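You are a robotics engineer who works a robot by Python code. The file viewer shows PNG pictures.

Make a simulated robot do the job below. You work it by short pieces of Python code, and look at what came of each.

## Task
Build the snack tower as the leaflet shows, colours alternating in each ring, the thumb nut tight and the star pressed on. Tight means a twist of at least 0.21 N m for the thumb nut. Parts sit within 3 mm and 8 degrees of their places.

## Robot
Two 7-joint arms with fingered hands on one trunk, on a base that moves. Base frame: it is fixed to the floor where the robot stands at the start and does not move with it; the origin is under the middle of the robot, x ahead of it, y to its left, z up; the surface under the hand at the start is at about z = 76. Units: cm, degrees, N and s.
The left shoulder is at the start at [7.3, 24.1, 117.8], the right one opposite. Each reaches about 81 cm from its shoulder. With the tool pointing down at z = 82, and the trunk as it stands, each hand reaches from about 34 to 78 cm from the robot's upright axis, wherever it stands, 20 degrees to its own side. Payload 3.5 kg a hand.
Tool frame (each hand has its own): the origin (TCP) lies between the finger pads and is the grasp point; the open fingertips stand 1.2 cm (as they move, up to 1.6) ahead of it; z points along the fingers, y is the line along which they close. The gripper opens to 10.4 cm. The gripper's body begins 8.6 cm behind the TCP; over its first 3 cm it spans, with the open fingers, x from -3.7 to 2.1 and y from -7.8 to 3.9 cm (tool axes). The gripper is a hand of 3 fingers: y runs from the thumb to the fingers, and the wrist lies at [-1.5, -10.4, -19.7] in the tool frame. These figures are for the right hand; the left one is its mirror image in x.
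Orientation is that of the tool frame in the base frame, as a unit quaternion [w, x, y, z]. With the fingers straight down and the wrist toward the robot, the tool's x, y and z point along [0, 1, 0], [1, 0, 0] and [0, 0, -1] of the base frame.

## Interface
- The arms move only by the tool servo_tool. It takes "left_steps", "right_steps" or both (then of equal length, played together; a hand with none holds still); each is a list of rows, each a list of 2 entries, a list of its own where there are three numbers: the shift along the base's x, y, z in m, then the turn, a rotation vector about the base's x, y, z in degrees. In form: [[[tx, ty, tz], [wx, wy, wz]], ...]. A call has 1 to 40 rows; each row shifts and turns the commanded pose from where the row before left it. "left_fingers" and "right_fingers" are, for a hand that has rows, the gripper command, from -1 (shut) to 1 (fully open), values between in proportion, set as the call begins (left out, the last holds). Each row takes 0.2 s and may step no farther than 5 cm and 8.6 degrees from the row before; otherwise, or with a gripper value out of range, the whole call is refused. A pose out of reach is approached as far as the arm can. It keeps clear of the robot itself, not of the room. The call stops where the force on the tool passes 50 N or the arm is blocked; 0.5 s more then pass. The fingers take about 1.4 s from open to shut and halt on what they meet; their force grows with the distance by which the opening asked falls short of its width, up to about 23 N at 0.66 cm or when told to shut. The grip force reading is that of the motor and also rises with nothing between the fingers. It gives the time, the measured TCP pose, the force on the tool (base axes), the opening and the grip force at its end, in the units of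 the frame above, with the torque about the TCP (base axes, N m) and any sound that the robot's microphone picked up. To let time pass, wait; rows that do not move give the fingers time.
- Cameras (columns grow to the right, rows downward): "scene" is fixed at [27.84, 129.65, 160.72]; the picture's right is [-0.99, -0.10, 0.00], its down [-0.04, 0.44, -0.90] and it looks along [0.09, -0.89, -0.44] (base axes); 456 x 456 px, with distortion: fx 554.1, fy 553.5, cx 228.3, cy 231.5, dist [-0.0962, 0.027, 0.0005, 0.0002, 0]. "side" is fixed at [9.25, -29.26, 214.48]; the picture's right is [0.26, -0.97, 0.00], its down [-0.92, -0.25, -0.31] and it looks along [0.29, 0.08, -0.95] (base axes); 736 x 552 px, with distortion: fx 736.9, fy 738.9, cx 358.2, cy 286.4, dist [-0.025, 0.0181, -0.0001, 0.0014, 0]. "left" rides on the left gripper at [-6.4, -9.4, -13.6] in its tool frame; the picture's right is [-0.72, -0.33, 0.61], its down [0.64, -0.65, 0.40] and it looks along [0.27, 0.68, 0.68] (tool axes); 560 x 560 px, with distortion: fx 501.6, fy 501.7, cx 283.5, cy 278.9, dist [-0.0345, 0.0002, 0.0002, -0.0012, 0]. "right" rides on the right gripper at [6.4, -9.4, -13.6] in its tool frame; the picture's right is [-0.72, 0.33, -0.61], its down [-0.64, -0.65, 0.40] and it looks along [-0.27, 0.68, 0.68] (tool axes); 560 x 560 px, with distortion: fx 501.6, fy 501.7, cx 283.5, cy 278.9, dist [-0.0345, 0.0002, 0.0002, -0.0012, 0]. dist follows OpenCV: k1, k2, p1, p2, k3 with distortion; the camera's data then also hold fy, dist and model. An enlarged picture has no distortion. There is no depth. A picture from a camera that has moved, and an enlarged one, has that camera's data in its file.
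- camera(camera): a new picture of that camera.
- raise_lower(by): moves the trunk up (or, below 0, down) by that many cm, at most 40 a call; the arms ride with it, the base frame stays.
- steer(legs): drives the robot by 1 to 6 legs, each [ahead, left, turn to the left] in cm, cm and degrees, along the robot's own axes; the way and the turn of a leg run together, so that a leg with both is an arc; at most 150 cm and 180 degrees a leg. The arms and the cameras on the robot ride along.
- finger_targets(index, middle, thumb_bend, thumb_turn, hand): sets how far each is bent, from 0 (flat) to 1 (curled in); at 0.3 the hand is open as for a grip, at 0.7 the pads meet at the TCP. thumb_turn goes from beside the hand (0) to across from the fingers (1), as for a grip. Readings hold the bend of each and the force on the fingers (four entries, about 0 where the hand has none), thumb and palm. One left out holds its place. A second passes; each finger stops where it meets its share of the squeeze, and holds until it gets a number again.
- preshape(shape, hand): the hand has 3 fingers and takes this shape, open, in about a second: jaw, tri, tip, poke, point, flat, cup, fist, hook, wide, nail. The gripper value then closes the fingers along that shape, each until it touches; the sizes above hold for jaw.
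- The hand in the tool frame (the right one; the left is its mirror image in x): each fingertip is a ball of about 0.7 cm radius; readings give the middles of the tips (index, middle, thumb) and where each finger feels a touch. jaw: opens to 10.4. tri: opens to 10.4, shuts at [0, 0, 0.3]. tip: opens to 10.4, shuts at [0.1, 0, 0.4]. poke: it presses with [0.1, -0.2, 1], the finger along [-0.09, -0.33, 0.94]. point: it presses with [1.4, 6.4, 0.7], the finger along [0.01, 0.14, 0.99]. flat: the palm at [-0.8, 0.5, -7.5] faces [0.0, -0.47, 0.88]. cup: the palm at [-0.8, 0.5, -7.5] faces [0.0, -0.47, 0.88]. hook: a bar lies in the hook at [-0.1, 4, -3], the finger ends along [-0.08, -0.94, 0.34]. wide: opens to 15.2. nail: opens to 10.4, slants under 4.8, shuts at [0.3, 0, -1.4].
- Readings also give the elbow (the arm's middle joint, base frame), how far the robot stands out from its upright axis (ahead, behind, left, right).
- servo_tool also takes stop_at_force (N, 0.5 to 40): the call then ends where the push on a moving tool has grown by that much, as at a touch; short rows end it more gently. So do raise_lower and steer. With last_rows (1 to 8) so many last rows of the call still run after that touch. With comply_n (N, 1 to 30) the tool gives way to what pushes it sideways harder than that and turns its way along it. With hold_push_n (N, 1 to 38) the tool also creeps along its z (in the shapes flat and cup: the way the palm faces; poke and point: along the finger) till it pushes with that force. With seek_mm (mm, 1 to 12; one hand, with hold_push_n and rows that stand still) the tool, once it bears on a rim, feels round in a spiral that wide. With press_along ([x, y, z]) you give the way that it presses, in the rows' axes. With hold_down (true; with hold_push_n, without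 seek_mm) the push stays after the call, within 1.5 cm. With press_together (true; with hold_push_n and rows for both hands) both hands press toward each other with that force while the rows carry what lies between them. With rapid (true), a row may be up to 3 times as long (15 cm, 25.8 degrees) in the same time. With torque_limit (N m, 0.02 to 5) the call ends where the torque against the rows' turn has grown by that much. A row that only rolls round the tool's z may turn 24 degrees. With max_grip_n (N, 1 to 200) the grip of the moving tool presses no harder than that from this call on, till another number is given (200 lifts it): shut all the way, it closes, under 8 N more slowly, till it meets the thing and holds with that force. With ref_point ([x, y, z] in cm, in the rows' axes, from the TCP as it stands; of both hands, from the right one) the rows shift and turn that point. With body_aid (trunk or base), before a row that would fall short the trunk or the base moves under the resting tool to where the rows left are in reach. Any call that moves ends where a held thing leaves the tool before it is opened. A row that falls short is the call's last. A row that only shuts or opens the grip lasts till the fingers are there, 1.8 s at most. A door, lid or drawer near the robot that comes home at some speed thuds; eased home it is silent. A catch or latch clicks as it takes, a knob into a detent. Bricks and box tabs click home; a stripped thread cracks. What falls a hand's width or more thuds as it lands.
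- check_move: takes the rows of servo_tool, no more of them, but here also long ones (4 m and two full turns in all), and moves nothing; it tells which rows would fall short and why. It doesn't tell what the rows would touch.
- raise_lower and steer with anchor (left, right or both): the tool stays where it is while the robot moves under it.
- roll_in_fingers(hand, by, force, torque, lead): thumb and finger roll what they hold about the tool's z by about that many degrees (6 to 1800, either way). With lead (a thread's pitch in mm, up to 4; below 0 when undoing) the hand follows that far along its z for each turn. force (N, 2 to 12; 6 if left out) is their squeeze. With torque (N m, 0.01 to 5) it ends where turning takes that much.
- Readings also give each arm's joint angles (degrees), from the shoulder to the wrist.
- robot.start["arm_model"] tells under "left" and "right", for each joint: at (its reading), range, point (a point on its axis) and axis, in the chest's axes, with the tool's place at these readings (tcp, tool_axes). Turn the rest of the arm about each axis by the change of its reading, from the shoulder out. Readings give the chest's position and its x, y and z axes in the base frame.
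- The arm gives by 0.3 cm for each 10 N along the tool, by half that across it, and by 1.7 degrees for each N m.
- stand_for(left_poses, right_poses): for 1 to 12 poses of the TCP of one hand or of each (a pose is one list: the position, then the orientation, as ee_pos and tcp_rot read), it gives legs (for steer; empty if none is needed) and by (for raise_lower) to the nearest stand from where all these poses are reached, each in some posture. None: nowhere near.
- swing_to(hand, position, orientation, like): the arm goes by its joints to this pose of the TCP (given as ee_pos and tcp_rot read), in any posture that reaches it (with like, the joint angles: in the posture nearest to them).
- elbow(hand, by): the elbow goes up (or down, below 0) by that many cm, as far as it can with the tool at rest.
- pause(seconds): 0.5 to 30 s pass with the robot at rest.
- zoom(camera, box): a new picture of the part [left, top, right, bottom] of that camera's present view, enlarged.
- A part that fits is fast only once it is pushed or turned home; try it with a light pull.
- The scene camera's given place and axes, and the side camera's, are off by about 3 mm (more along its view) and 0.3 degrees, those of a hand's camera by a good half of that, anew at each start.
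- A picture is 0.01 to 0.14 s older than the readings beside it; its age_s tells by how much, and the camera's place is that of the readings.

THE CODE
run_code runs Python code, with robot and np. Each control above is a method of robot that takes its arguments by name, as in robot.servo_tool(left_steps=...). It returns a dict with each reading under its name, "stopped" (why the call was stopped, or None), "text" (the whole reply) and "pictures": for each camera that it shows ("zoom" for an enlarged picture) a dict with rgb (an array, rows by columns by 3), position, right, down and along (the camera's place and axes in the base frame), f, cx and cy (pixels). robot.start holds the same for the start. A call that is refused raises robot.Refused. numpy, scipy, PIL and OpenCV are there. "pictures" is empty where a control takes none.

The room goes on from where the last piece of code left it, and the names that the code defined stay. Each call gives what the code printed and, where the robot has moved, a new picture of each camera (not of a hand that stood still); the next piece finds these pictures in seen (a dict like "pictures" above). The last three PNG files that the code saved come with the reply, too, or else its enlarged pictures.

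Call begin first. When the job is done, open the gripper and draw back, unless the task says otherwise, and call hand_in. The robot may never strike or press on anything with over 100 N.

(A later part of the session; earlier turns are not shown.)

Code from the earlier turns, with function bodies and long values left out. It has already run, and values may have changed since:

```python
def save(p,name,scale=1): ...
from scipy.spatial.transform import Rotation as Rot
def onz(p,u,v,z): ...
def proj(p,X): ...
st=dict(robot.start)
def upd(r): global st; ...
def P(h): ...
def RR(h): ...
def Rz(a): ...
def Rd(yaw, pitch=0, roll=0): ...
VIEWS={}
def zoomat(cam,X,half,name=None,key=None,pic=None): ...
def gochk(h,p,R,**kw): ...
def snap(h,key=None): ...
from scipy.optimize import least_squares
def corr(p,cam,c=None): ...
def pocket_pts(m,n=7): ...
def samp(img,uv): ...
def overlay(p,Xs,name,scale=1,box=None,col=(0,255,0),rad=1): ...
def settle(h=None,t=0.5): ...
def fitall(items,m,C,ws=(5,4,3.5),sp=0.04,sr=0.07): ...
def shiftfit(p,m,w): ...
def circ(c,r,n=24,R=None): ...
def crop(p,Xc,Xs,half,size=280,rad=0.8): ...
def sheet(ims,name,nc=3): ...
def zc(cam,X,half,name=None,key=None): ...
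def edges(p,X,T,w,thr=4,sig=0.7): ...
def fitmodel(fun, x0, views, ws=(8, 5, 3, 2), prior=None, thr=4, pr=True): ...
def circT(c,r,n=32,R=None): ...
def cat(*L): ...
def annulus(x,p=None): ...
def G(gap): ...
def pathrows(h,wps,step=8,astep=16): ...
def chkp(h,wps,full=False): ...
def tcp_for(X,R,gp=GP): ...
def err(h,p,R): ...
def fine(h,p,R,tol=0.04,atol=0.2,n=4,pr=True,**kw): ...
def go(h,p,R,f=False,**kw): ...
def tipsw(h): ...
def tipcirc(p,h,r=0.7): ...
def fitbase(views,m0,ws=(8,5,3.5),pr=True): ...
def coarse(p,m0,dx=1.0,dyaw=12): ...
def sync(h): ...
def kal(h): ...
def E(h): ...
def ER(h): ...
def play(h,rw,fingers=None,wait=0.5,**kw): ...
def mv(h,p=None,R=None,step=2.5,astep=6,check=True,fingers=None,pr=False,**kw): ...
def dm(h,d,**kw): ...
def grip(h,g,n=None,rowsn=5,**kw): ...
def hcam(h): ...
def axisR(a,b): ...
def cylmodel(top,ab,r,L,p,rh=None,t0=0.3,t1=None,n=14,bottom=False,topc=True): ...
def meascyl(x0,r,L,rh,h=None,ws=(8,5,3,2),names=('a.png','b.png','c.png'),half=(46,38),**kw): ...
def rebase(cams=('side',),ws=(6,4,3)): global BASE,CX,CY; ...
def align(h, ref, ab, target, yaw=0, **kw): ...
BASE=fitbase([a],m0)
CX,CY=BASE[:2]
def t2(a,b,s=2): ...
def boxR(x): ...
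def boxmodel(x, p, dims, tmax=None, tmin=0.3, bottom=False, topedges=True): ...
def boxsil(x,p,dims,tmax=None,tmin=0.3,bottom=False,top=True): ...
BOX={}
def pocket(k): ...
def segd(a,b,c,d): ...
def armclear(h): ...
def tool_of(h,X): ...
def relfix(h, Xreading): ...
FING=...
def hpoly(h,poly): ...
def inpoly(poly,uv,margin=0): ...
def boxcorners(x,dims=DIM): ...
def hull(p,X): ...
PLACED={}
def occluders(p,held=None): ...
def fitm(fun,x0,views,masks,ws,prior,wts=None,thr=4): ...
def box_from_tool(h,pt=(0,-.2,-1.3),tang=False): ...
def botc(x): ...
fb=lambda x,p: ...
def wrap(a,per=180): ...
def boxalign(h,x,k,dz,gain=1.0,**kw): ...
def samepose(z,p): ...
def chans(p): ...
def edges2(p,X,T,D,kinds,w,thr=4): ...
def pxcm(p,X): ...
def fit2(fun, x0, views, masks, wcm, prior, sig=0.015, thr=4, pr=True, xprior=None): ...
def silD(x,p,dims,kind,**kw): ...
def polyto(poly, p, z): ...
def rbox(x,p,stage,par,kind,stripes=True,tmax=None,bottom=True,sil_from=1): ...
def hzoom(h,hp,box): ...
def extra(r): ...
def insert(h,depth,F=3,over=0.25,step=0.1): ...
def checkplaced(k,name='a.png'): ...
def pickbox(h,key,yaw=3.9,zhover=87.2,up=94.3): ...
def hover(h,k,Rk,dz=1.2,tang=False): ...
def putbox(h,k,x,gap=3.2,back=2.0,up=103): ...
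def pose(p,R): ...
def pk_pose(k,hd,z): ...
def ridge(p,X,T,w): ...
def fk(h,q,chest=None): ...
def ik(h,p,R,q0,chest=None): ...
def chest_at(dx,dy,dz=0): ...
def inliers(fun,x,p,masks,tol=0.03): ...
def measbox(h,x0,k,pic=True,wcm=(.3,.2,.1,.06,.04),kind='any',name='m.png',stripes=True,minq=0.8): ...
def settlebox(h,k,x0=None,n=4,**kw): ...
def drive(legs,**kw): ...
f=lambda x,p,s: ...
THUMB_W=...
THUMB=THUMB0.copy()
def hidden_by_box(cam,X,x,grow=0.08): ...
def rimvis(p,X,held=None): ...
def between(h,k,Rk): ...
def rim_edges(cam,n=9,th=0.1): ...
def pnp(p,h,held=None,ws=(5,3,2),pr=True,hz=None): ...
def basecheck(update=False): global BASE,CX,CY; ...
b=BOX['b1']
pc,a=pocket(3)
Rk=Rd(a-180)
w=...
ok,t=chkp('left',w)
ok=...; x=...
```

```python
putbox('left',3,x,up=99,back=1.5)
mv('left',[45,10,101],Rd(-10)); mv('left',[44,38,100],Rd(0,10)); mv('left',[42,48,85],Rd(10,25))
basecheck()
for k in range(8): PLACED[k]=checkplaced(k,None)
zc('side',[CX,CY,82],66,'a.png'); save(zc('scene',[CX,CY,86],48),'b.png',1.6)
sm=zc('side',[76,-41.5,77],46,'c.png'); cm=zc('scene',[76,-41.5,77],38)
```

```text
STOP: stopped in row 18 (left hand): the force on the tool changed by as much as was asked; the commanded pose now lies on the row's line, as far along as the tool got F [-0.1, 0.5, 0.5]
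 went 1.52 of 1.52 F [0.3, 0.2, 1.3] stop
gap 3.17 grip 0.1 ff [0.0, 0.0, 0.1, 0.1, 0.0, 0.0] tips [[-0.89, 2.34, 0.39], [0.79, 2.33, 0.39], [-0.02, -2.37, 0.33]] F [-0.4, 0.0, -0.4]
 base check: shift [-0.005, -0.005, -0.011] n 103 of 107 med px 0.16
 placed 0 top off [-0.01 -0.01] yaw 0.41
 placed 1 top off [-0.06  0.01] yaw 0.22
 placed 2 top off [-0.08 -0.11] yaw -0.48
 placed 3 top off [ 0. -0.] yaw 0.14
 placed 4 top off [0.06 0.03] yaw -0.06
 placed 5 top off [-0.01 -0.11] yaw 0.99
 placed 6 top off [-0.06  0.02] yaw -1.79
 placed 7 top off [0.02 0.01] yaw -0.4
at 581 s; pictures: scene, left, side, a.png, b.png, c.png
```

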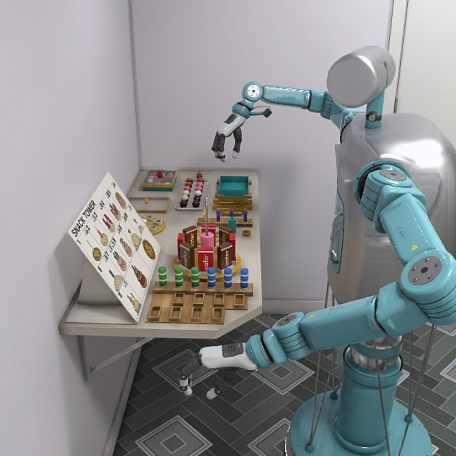

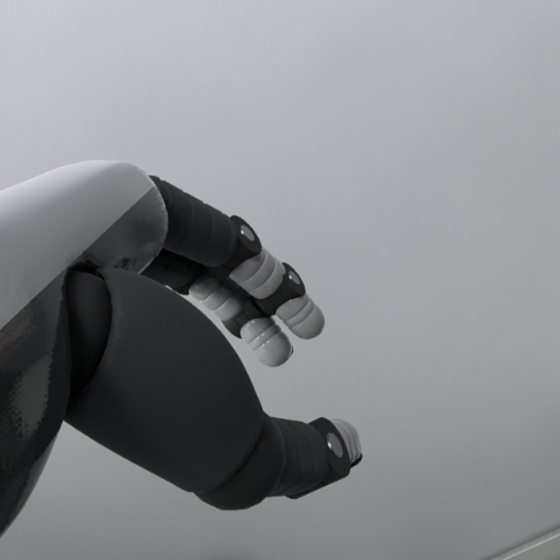

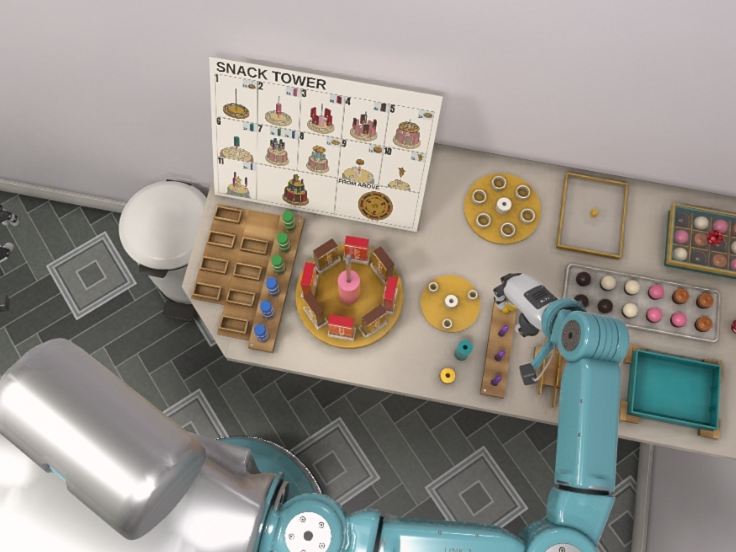

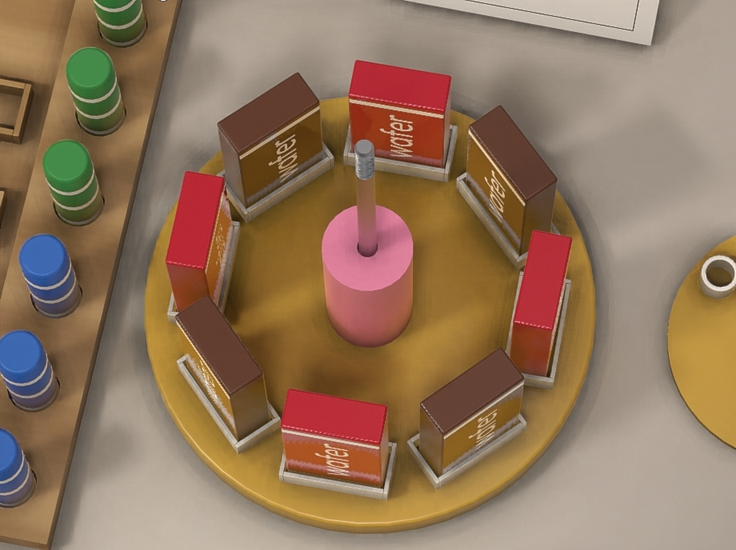

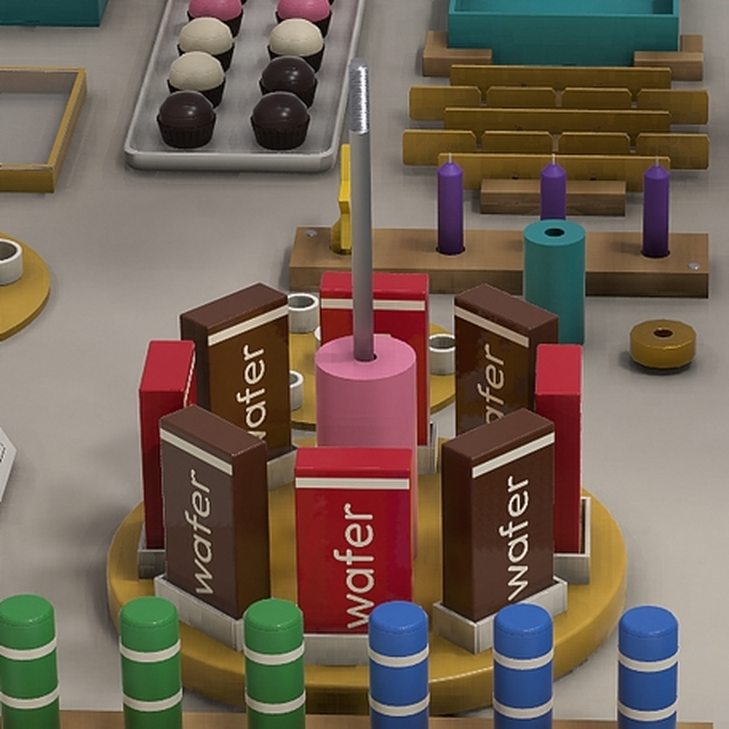

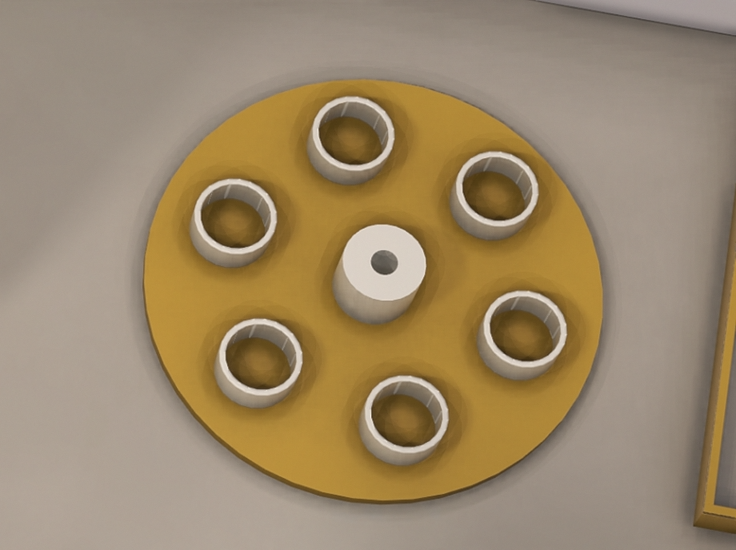

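```python
def platemodel(x,g,N,p=None,disc=True):
    # x: underside centre (3), yaw, tilt a,b ; g: hub r, hub h, ring R, cup ro, cup ri, cup h, disc r, disc t
    R=axisR(x[4],x[5])@Rz(x[3]); c=np.array(x[:3]); ez=R[:,2]; out=[]
    def add(cc,r,n,kind,inward,sel=None):
        X,T=circT(cc,r,n,R); D=(cc-X)*(1 if inward else -1); out.append((X,T,D,[kind]*n))
    add(c+g[1]*ez,g[0],20,'white',True); add(c+g[1]*ez,.45,12,'white',False)
    for k in range(N):
        cc=c+R@Rz(360/N*k)@[g[2],0,0]+g[5]*ez
        add(cc,g[3],16,'white',True); add(cc,g[4],16,'white',False)
    if disc: add(c+g[7]*ez,g[6],48,'any',True)
    return [np.concatenate([o[i] for o in out]) for i in range(4)]
h0=onz(sm,384,262,78.5); c0=onz(sm,353,133,77.7); print(h0,c0,np.linalg.norm((c0-h0)[:2]),np.degrees(np.arctan2(*(c0-h0)[1::-1])), np.linalg.norm(onz(sm,602,305,76.3)-onz(sm,145,275,76.3))/2)
ya=np.degrees(np.arctan2(*(c0-h0)[1::-1]))
xx=fit2(lambda x,p,s:platemodel([*x[:2],76,x[2],0,0],x[3:],6),[*h0[:2],ya,1.4,2.5,5,1.38,1.18,1.7,7.5,.3],[sm],[[]],(.3,.2,.1,.05,.04),[1,1,5,.3,1,.5,.3,.3,1,1,.01])
MID=np.array([*xx[:2],76,xx[2],0,0]); GM=xx[3:]
overlay(sm,platemodel(MID,GM,6)[0],'a.png',1.5)
sp2=zc('side',[53.4,-36.1,77],40)
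xx=fit2(lambda x,p,s:platemodel([*x[:2],76,x[2],0,0],x[3:],3),[53.43,-36.09,183.4,1.2,1.9,4.5,.85,.65,1.45,5.8,.3],[sp2],[[]],(.3,.2,.1,.05,.04),[1,1,5,.3,.1,.5,.3,.3,.1,1,.01])
TOP=np.array([*xx[:2],76,xx[2],0,0]); GT=xx[3:]
overlay(sp2,platemodel(TOP,GT,3)[0],'b.png',1.2)
# leaflet plane and rectified top view
zl=zc('side',onz(corr(VIEWS['s_full'],'side'),375,205,80),28); save(zl,'c.png')
```

```text
[ 75.79 -41.77  78.5 ] [ 80.61 -39.84  77.7 ] 5.194629083145748 21.788158000655848 7.7780163938154665
 fit [75.89, -41.78, 21.72, 1.4, 2.3, 5.21, 1.4, 1.19, 1.49, 7.81, 0.3] sd [0.01, 0.0, 0.02, 0.0, 0.01, 0.0, 0.0, 0.0, 0.01, 0.0, 0.01] med mm 0.03 [272]
 fit [53.42, -36.09, 183.42, 1.2, 1.9, 4.5, 0.88, 0.67, 1.49, 5.8, 0.3] sd [0.0, 0.0, 0.03, 0.0, 0.02, 0.0, 0.0, 0.0, 0.02, 0.0, 0.01] med mm 0.02 [176]
at 581 s; pictures: a.png, b.png, c.png
```

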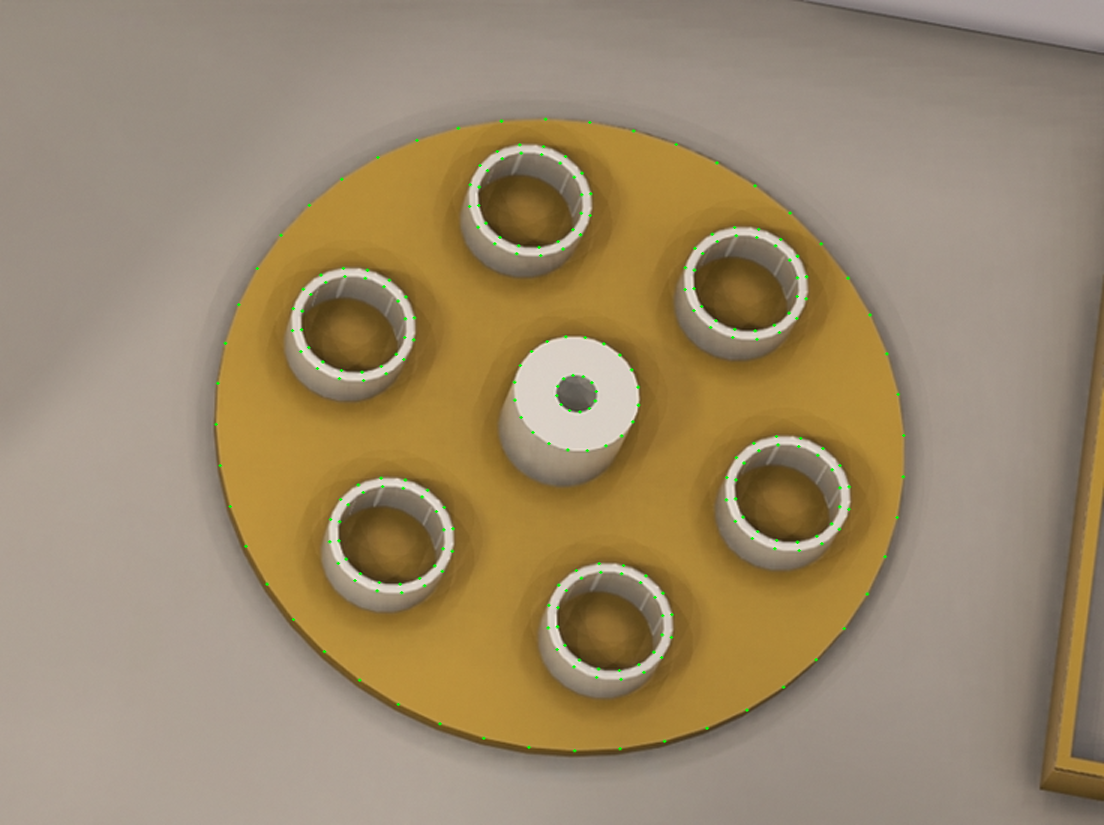

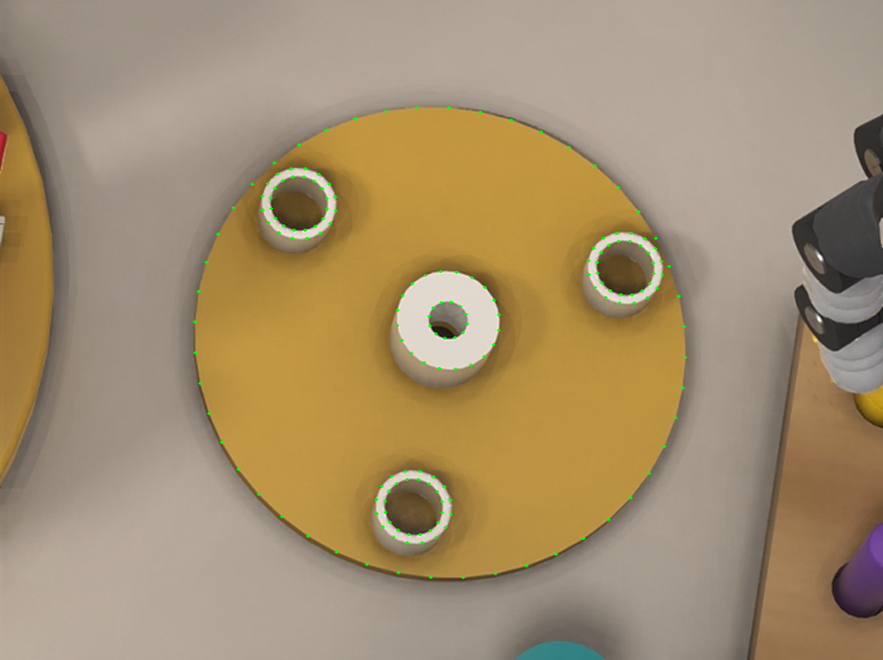

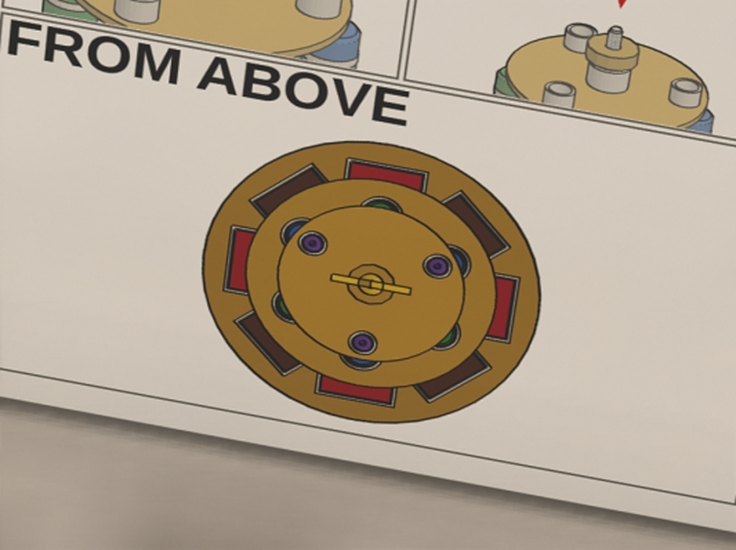

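```python
drive([[11.5,-8,0]])
upd(robot.preshape(shape='tip',hand='right')); settle()
GPt=np.array([0,0,0.35])
hub=np.array([MID[0],MID[1],77.5])
for hd in(-8.3,-68.3):
    R1=Rd(hd,0,30); R2=Rd(34.8,0,30)
    w=[(tcp_for(hub+[0,0,14],R1),R1),(tcp_for(hub,R1),R1),(tcp_for(hub+[-3,0,14],R1),R1),(tcp_for([58,-36,103],R2),R2),(tcp_for([CX,CY,103],R2),R2),(tcp_for([CX,CY,88],R2),R2)]
    print(hd,chkp('right',w))
```

```text
robot [10.75, -7.93, 0.0] stopped None chest [16.03, -7.98, 117.98] [53.47 40.17 85.06] [ 57.32 -52.87 101.93]
-8.3 (True, 'every row is in reach')
-68.3 (True, 'every row is in reach')
at 585 s; pictures: scene, right, left, side
```

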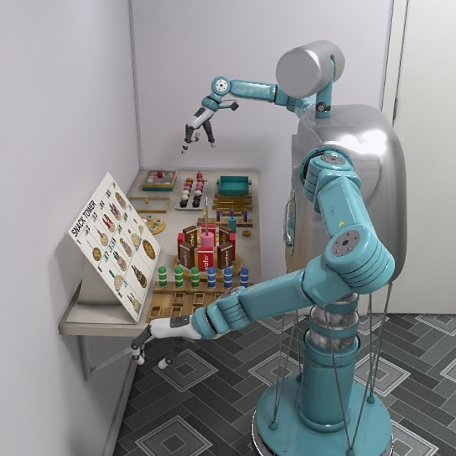

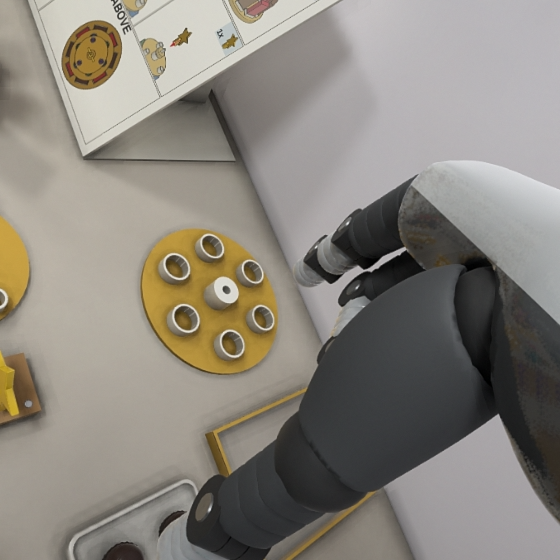

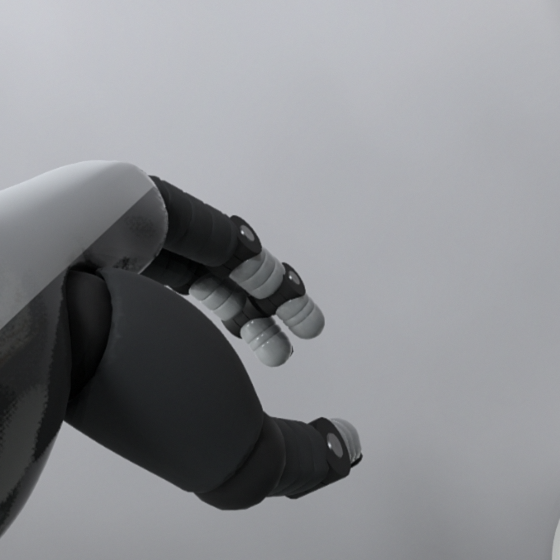

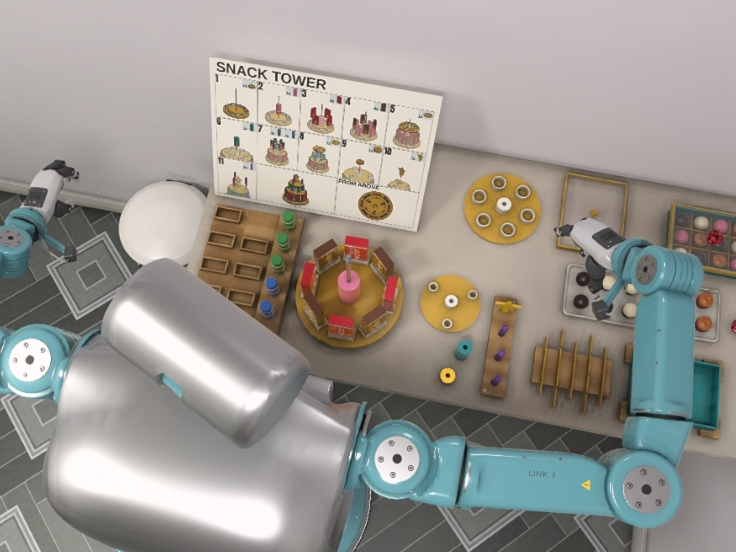

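```python
R1=Rd(-8.3,0,30)
mv('right',tcp_for(hub+[-3,-2,14],R1),R1,fingers=G(4.0))
mv('right',tcp_for(hub+[0,0,3.2],R1),R1,step=1.5); armclear('right')
def platefit(x0,g,N,views,masks,wcm=(.3,.2,.1,.05,.04),prior=(.3,.3,.3,3,2,2),pr=True):
    return fit2(lambda x,p,s:platemodel(x,g,N),x0,views,masks,wcm,prior,pr=pr)
hp=hcam('right')
x=platefit(MID,GM,6,[hp],[[THUMB,THUMB_W,FING]],prior=(.3,.3,.3,1,.2,.2)); print(x-MID)
overlay(hp,np.concatenate([platemodel(x,GM,6)[0],tipcirc(hp,'right')]),'a.png',1.7)
print(st['right_fingertips'])
```

```text
right wrist [ 64. -51.  97.] elbow [ 38. -53. 108.] forearm-rod 35.6 J [74.2, 48.9, -88.3, 57.6, 113.5, -24.6, 6.8]
 fit [75.84, -41.85, 76.1, 21.76, -0.09, 0.06] sd [0.01, 0.0, 0.02, 0.04, 0.09, 0.08] med mm 0.03 [114]
[-0.05 -0.07  0.1   0.05 -0.09  0.06]
[[0.03, 2.7, 0.39], [-0.87, -0.45, -4.68], [0.0, -2.84, 0.31]]
at 593 s; pictures: scene, right, side, a.png
```

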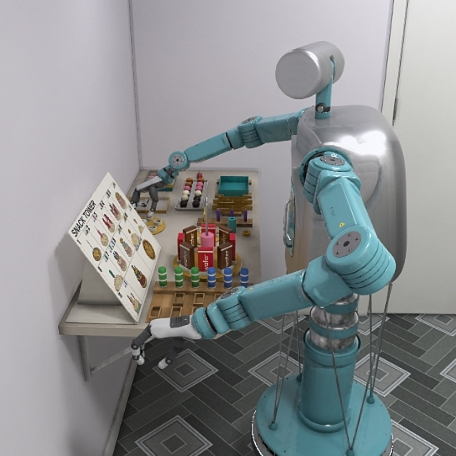

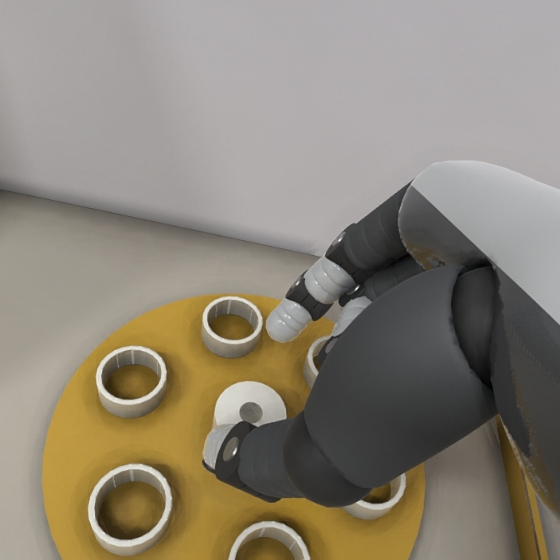

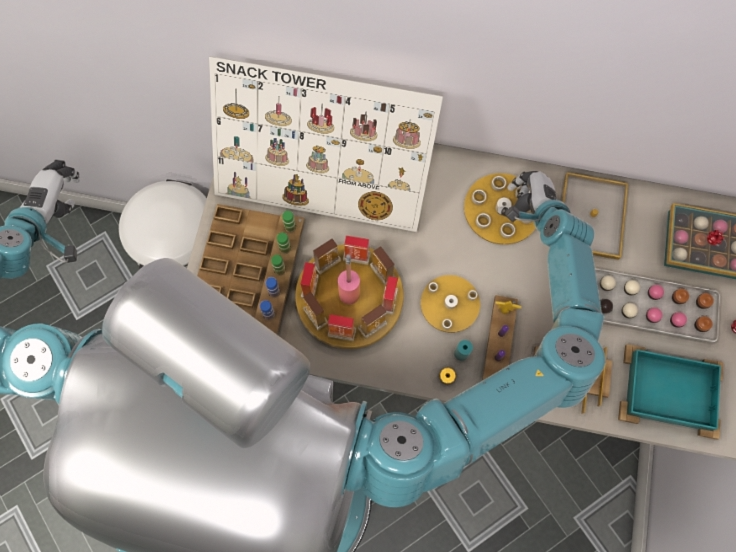

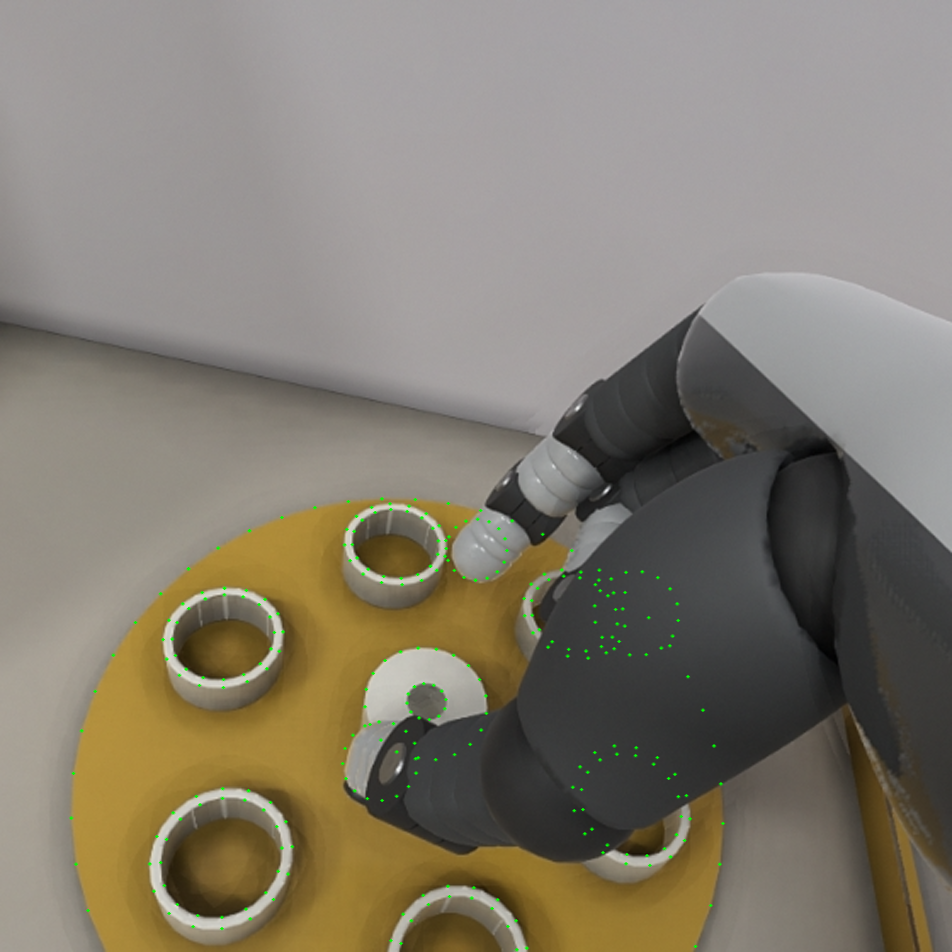

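```python
t=relfix('right',x[:3]+[0,0,1.5])
r=mv('right',tcp_for(t,R1,np.array([0,-.08,.35])),R1,step=0.4,stop_at_force=3); assert not r['stopped']
hp=hcam('right'); x=platefit(x,GM,6,[hp],[[THUMB,THUMB_W,FING]],prior=(.3,.3,.3,1,.2,.2)); print('hub pt in tool',tool_of('right',x[:3]+[0,0,1.5]))
grip('right',-1,10,7)
dm('right',[0,0,3],step=0.4,pr=True)
hp=hcam('right'); x0=x.copy(); x0[2]+=3
x=platefit(x0,GM,6,[hp],[[THUMB,FING]],wcm=(.4,.3,.2,.1,.05,.04)); print('hub pt in tool',tool_of('right',x[:3]+1.5*axisR(*x[4:6])[:,2]), st['right_fingertips'])
overlay(hp,platemodel(x,GM,6)[0],'a.png',1.7); settle('right',2)
```

```text
fit [75.86, -41.7, 76.11, 21.7, -0.11, 0.09] sd [0.01, 0.0, 0.01, 0.03, 0.07, 0.06] med mm 0.03 [139]
hub pt in tool [ 0.32 -0.05  0.54]
gap 2.17 grip 9.5 ff [8.4, 0.0, 0.0, 0.0, 8.5, 0.0] tips [[0.1, 1.78, 0.4], [-0.89, -0.32, -5.76], [0.02, -1.69, 0.29]] F [1.0, 0.3, -0.8]
right t 600.5 pos [ 75.69 -42.19  80.89] yaw -8.0 z [0.07, 0.496, -0.865] F [0.3, 0.2, -1.2] T [0.04, -0.03, 0.01] gap 2.18 grip 10.6 stopped None
 fit [75.74, -41.79, 79.01, 21.05, -0.69, 0.23] sd [0.01, 0.0, 0.01, 0.03, 0.07, 0.05] med mm 0.03 [152]
hub pt in tool [ 0.18 -0.    0.54] [[0.07, 1.91, 0.39], [-0.89, -0.32, -5.76], [0.02, -1.69, 0.29]]
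right t 602.5 pos [ 75.68 -42.19  80.88] yaw -8.0 z [0.07, 0.496, -0.865] F [-0.6, 0.4, -1.4] T [-0.01, -0.02, -0.01] gap 2.18 grip 10.0 stopped None
at 603 s; pictures: scene, right, side, a.png
```

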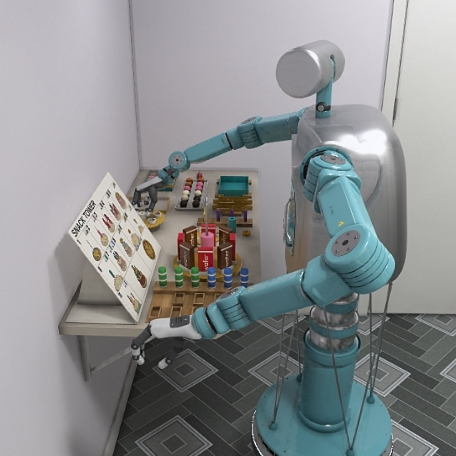

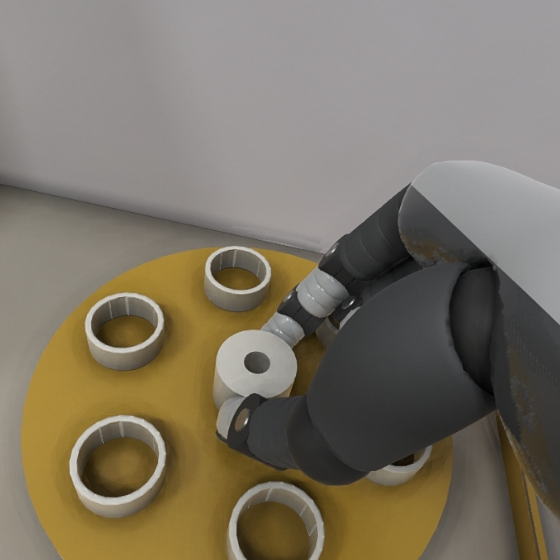

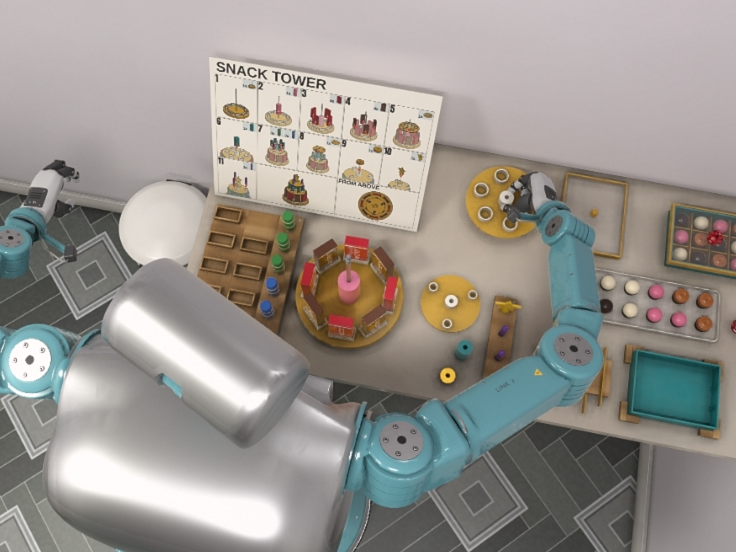

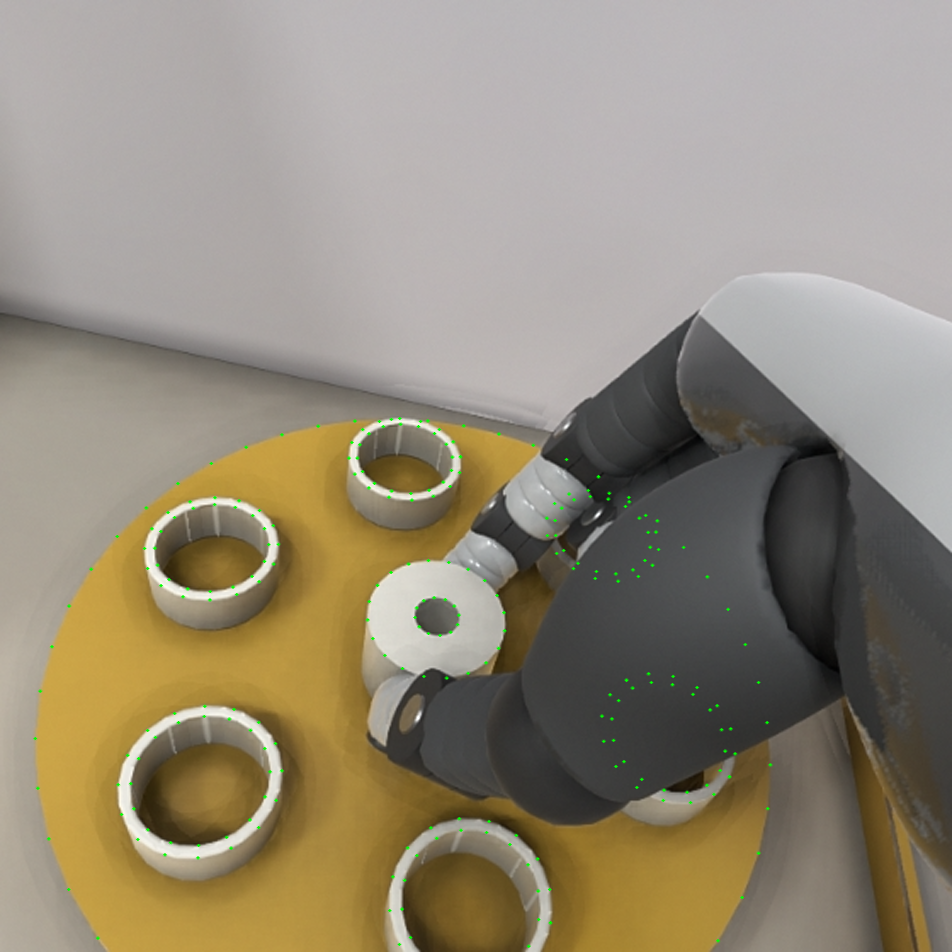

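```python
def held_rel(h,x):  # plate pose in tool frame from a hand-camera fit
    return tool_of(h,x[:3]),RR(h).T@axisR(x[4],x[5])@Rz(x[3])
def pose6(c,R):
    ez=R[:,2]; ax=np.cross([0,0,1],ez); s=np.linalg.norm(ax); rv=ax/(s+1e-12)*np.degrees(np.arcsin(min(1,s)))
    Rl=axisR(rv[0],rv[1]).T@R
    return np.array([*c,np.degrees(np.arctan2(Rl[1,0],Rl[0,0])),rv[0],rv[1]])
def held_pose(h,rel_,reading=True):
    p,R=(P(h),RR(h)) if reading else (E(h),ER(h))
    return pose6(p+R@rel_[0],R@rel_[1])
def hand_for(rel_,c,yaw):
    R=Rz(yaw)@rel_[1].T; return np.array(c)-R@rel_[0],R
relM=held_rel('right',x); yM=BASE[3]+60
mv('right',*hand_for(relM,[72,-42,90],21),step=1.5)
mv('right',*hand_for(relM,[59,-37,101.5],yM-10),step=1.5,astep=3)
basecheck()
mv('right',*hand_for(relM,[CX,CY,100.7],yM),step=1.2,astep=3); armclear('right')
def measplate(h,rel_,g,N,name=True,half=50):
    hp=hcam(h); x=platefit(held_pose(h,rel_),g,N,[hp],[[hpoly(h,THUMB),hpoly(h,FING)]],pr=False); rel2=held_rel(h,x)
    print(' slip in hand',(rel2[0]-rel_[0]).round(2),Rot.from_matrix(rel2[1]@rel_[1].T).as_rotvec(degrees=True).round(1))
    vs=[zc('side',x[:3],half),zc('scene',x[:3],38)]
    y=fit2(lambda x,p,s:platemodel(x,g,N),x,vs,[[],[]],(.3,.2,.1,.05,.04),(.3,.3,.3,1,.5,.5))
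    print(' hole-rod',y[:3]-[CX,CY,99.2],'hand cam says',x[:3]-[CX,CY,99.2],x[3:])
    if name:
        rod=circ([CX,CY,99.18],.3,10)
        overlay(vs[0],np.concatenate([platemodel(y,g,N)[0],rod]),'a.png',1.2,rad=.8); overlay(vs[1],np.concatenate([platemodel(y,g,N)[0],rod]),'b.png',1.7,rad=.8)
    return y,rel2
y,relM=measplate('right',relM,GM,6)
```

```text
base check: shift [-0.008, -0.003, -0.02] n 82 of 82 med px 0.14
right wrist [ 48. -32. 119.] elbow [ 35. -57. 119.] forearm-rod 25.1 J [102.3, 61.3, -91.8, 129.6, 93.9, -43.1, 42.4]
 slip in hand [-0.04  0.12  0.11] [-0.8 -1.5  0.9]
 fit [49.69, -16.56, 100.76, 63.49, -0.8, -1.18] sd [0.0, 0.0, 0.0, 0.02, 0.02, 0.03] med mm 0.10 [195, 254]
 hole-rod [0.12 0.16 1.56] hand cam says [0.14 0.24 1.55] [63.55 -0.86 -1.08]
at 614 s; pictures: scene, right, side, a.png, b.png
```

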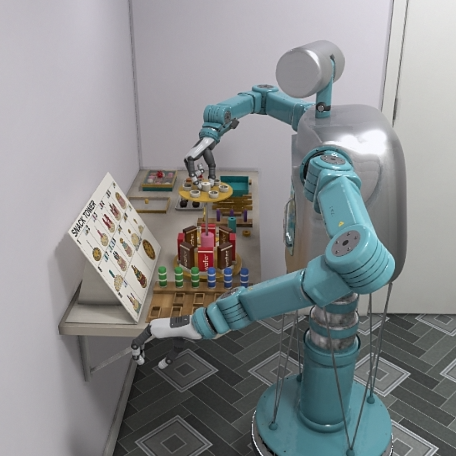

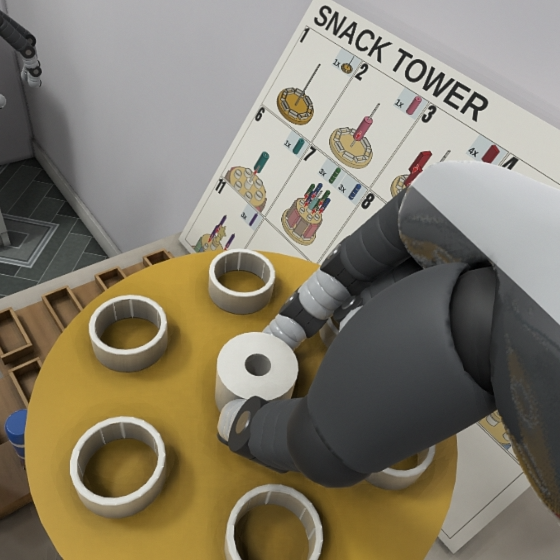

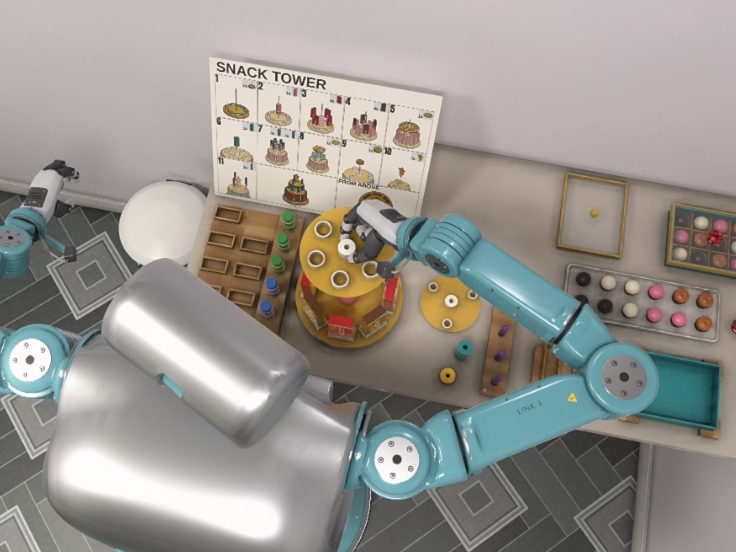

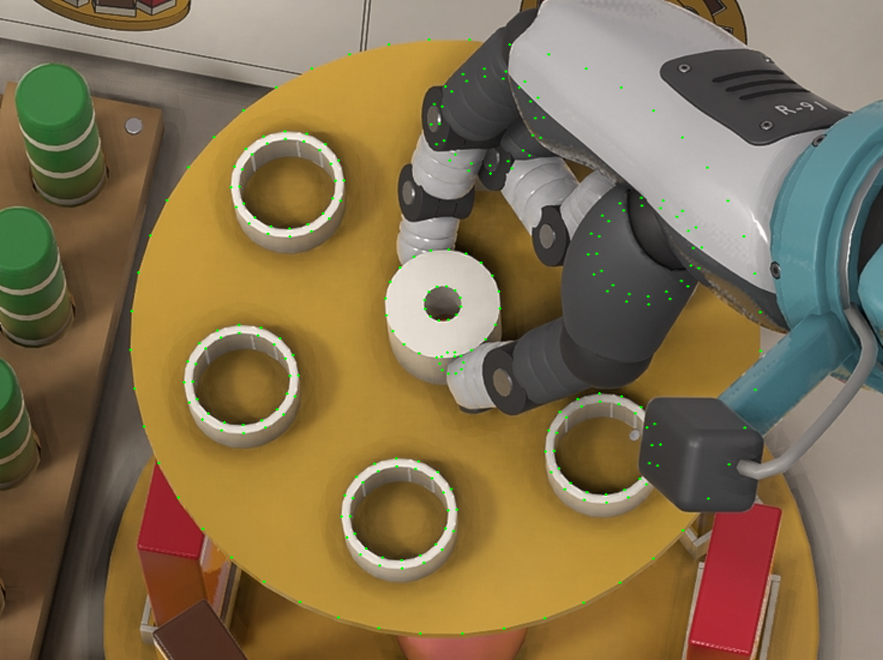

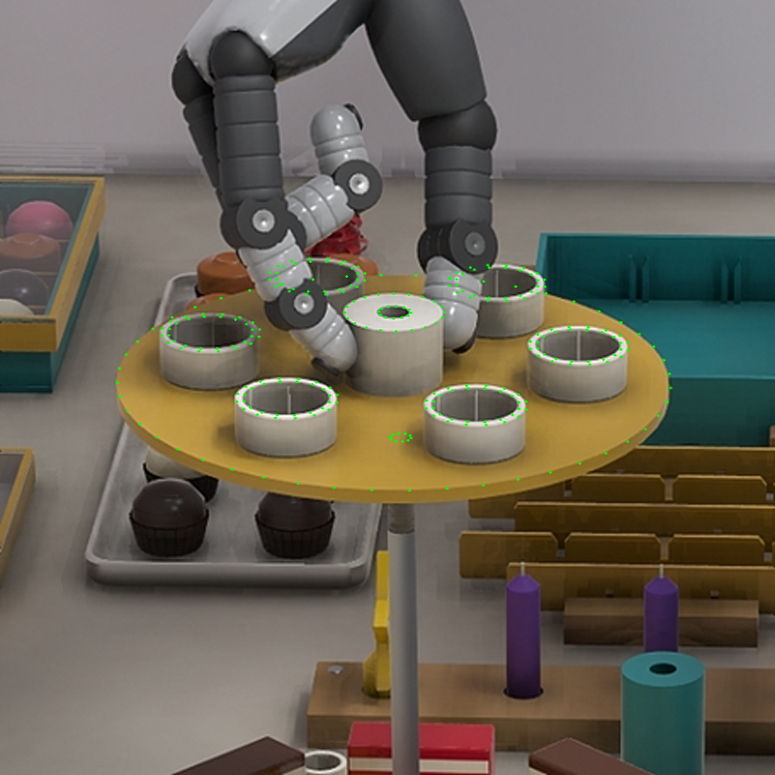

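```python
def palign(h,y,z,yaw,per=60,**kw):
    return align(h,y[:3],y[4:6],[CX,CY,z],yaw=wrap(yaw-y[3],per),**kw)
palign('right',y,99.55,yM,step=0.5)
for i in range(3):
    y,relM=measplate('right',relM,GM,6)
    d=y[:2]-[CX,CY]
    if np.linalg.norm(d)<0.06 and np.abs(y[4:6]).max()<1: break
    if np.abs(y[4:6]).max()>=1: palign('right',y,99.5,yM,step=0.5)
    else: dm('right',[*(-0.75*d),0])
r=dm('right',[0,0,-(y[2]-99.2)-1.2],step=0.12,stop_at_force=2.5,check=False,pr=True)
y,relM=measplate('right',relM,GM,6)
```

```text
slip in hand [ 0.05 -0.08 -0.09] [-0.  -0.1  0.1]
 fit [49.53, -16.72, 99.39, 64.78, 0.08, -0.11] sd [0.0, 0.0, 0.0, 0.02, 0.02, 0.03] med mm 0.09 [204, 251]
 hole-rod [-0.04 -0.    0.19] hand cam says [-0.05  0.    0.25] [64.79 -0.01 -0.05]
right t 618.5 pos [ 49.67 -17.35  99.87] yaw 37.1 z [-0.322, 0.426, -0.845] F [0.6, 0.0, -0.8] T [0.01, -0.01, 0.01] gap 2.19 grip 10.2 stopped None
 slip in hand [ 0.05  0.17 -0.01] [ 0.2 -0.4  1.2]
 fit [49.49, -16.81, 98.06, 63.89, -0.78, 0.24] sd [0.0, 0.0, 0.0, 0.02, 0.02, 0.03] med mm 0.07 [202, 253]
 hole-rod [-0.08 -0.09 -1.14] hand cam says [-0.05 -0.08 -1.16] [63.91 -0.84  0.34]
at 618 s; pictures: scene, right, side, a.png, b.png
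```

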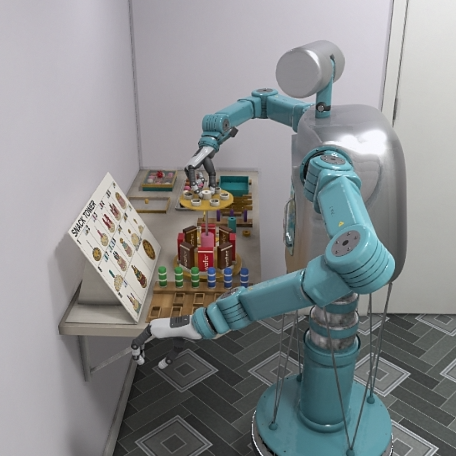

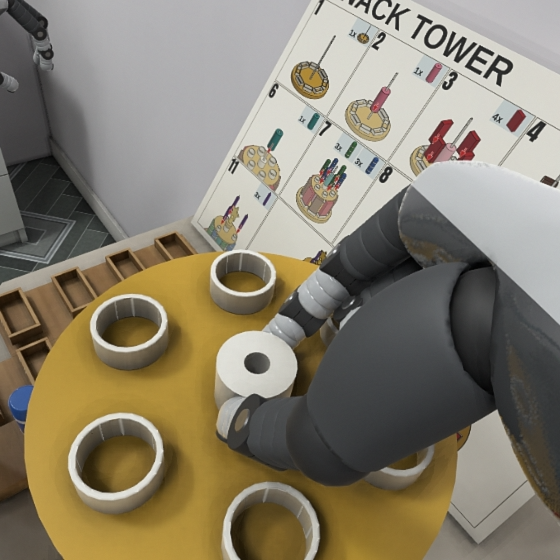

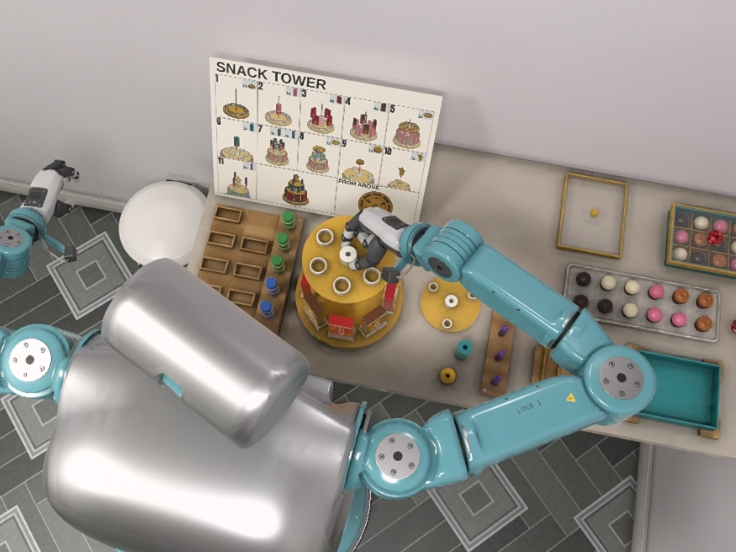

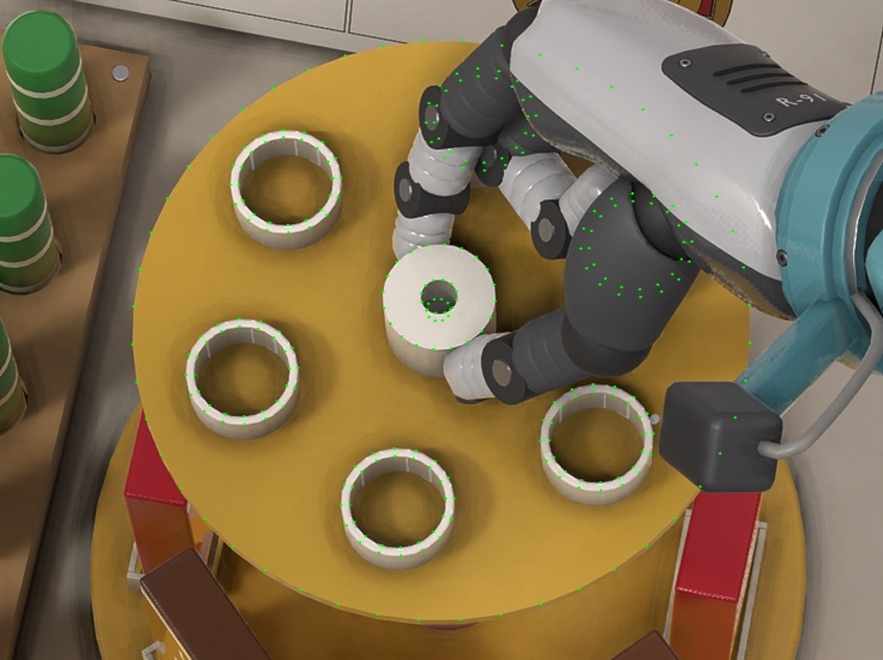

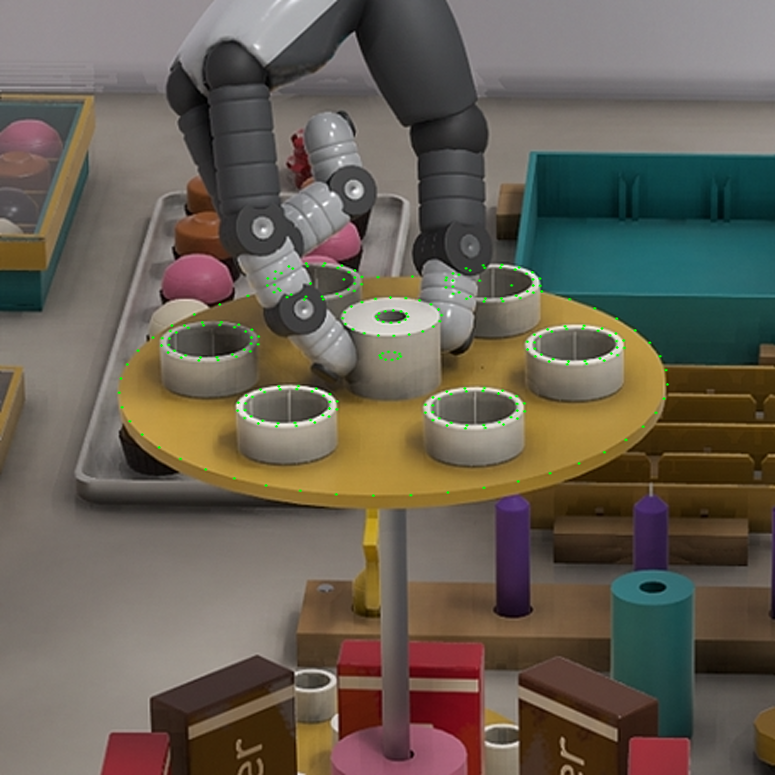

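```python
dm('right',[0.06,0.07,0])
for k in range(2):
    r=dm('right',[0,0,-3.6],step=0.3,stop_at_force=3.5,pr=True)
    if r['stopped']: break
y,relM=measplate('right',relM,GM,6)
```

```text
right t 622.6 pos [ 49.77 -17.1   96.49] yaw 37.1 z [-0.322, 0.426, -0.845] F [-0.4, 0.2, -0.3] T [-0.01, -0.02, 0.01] gap 2.19 grip 10.0 stopped None
right t 625.9 pos [ 49.85 -17.01  92.77] yaw 37.1 z [-0.322, 0.426, -0.845] F [-0.3, -1.6, -1.7] T [0.0, 0.02, -0.03] gap 2.3 grip 10.1 stopped None
 slip in hand [-0.17 -0.15  0.01] [-1.3  0.2 -1. ]
 fit [49.56, -16.67, 90.82, 64.06, 0.28, -0.89] sd [0.0, 0.0, 0.0, 0.02, 0.02, 0.02] med mm 0.08 [194, 251]
 hole-rod [-0.01  0.05 -8.38] hand cam says [ 0.09  0.07 -8.36] [64.05  0.25 -0.83]
at 626 s; pictures: scene, right, side, a.png, b.png
```

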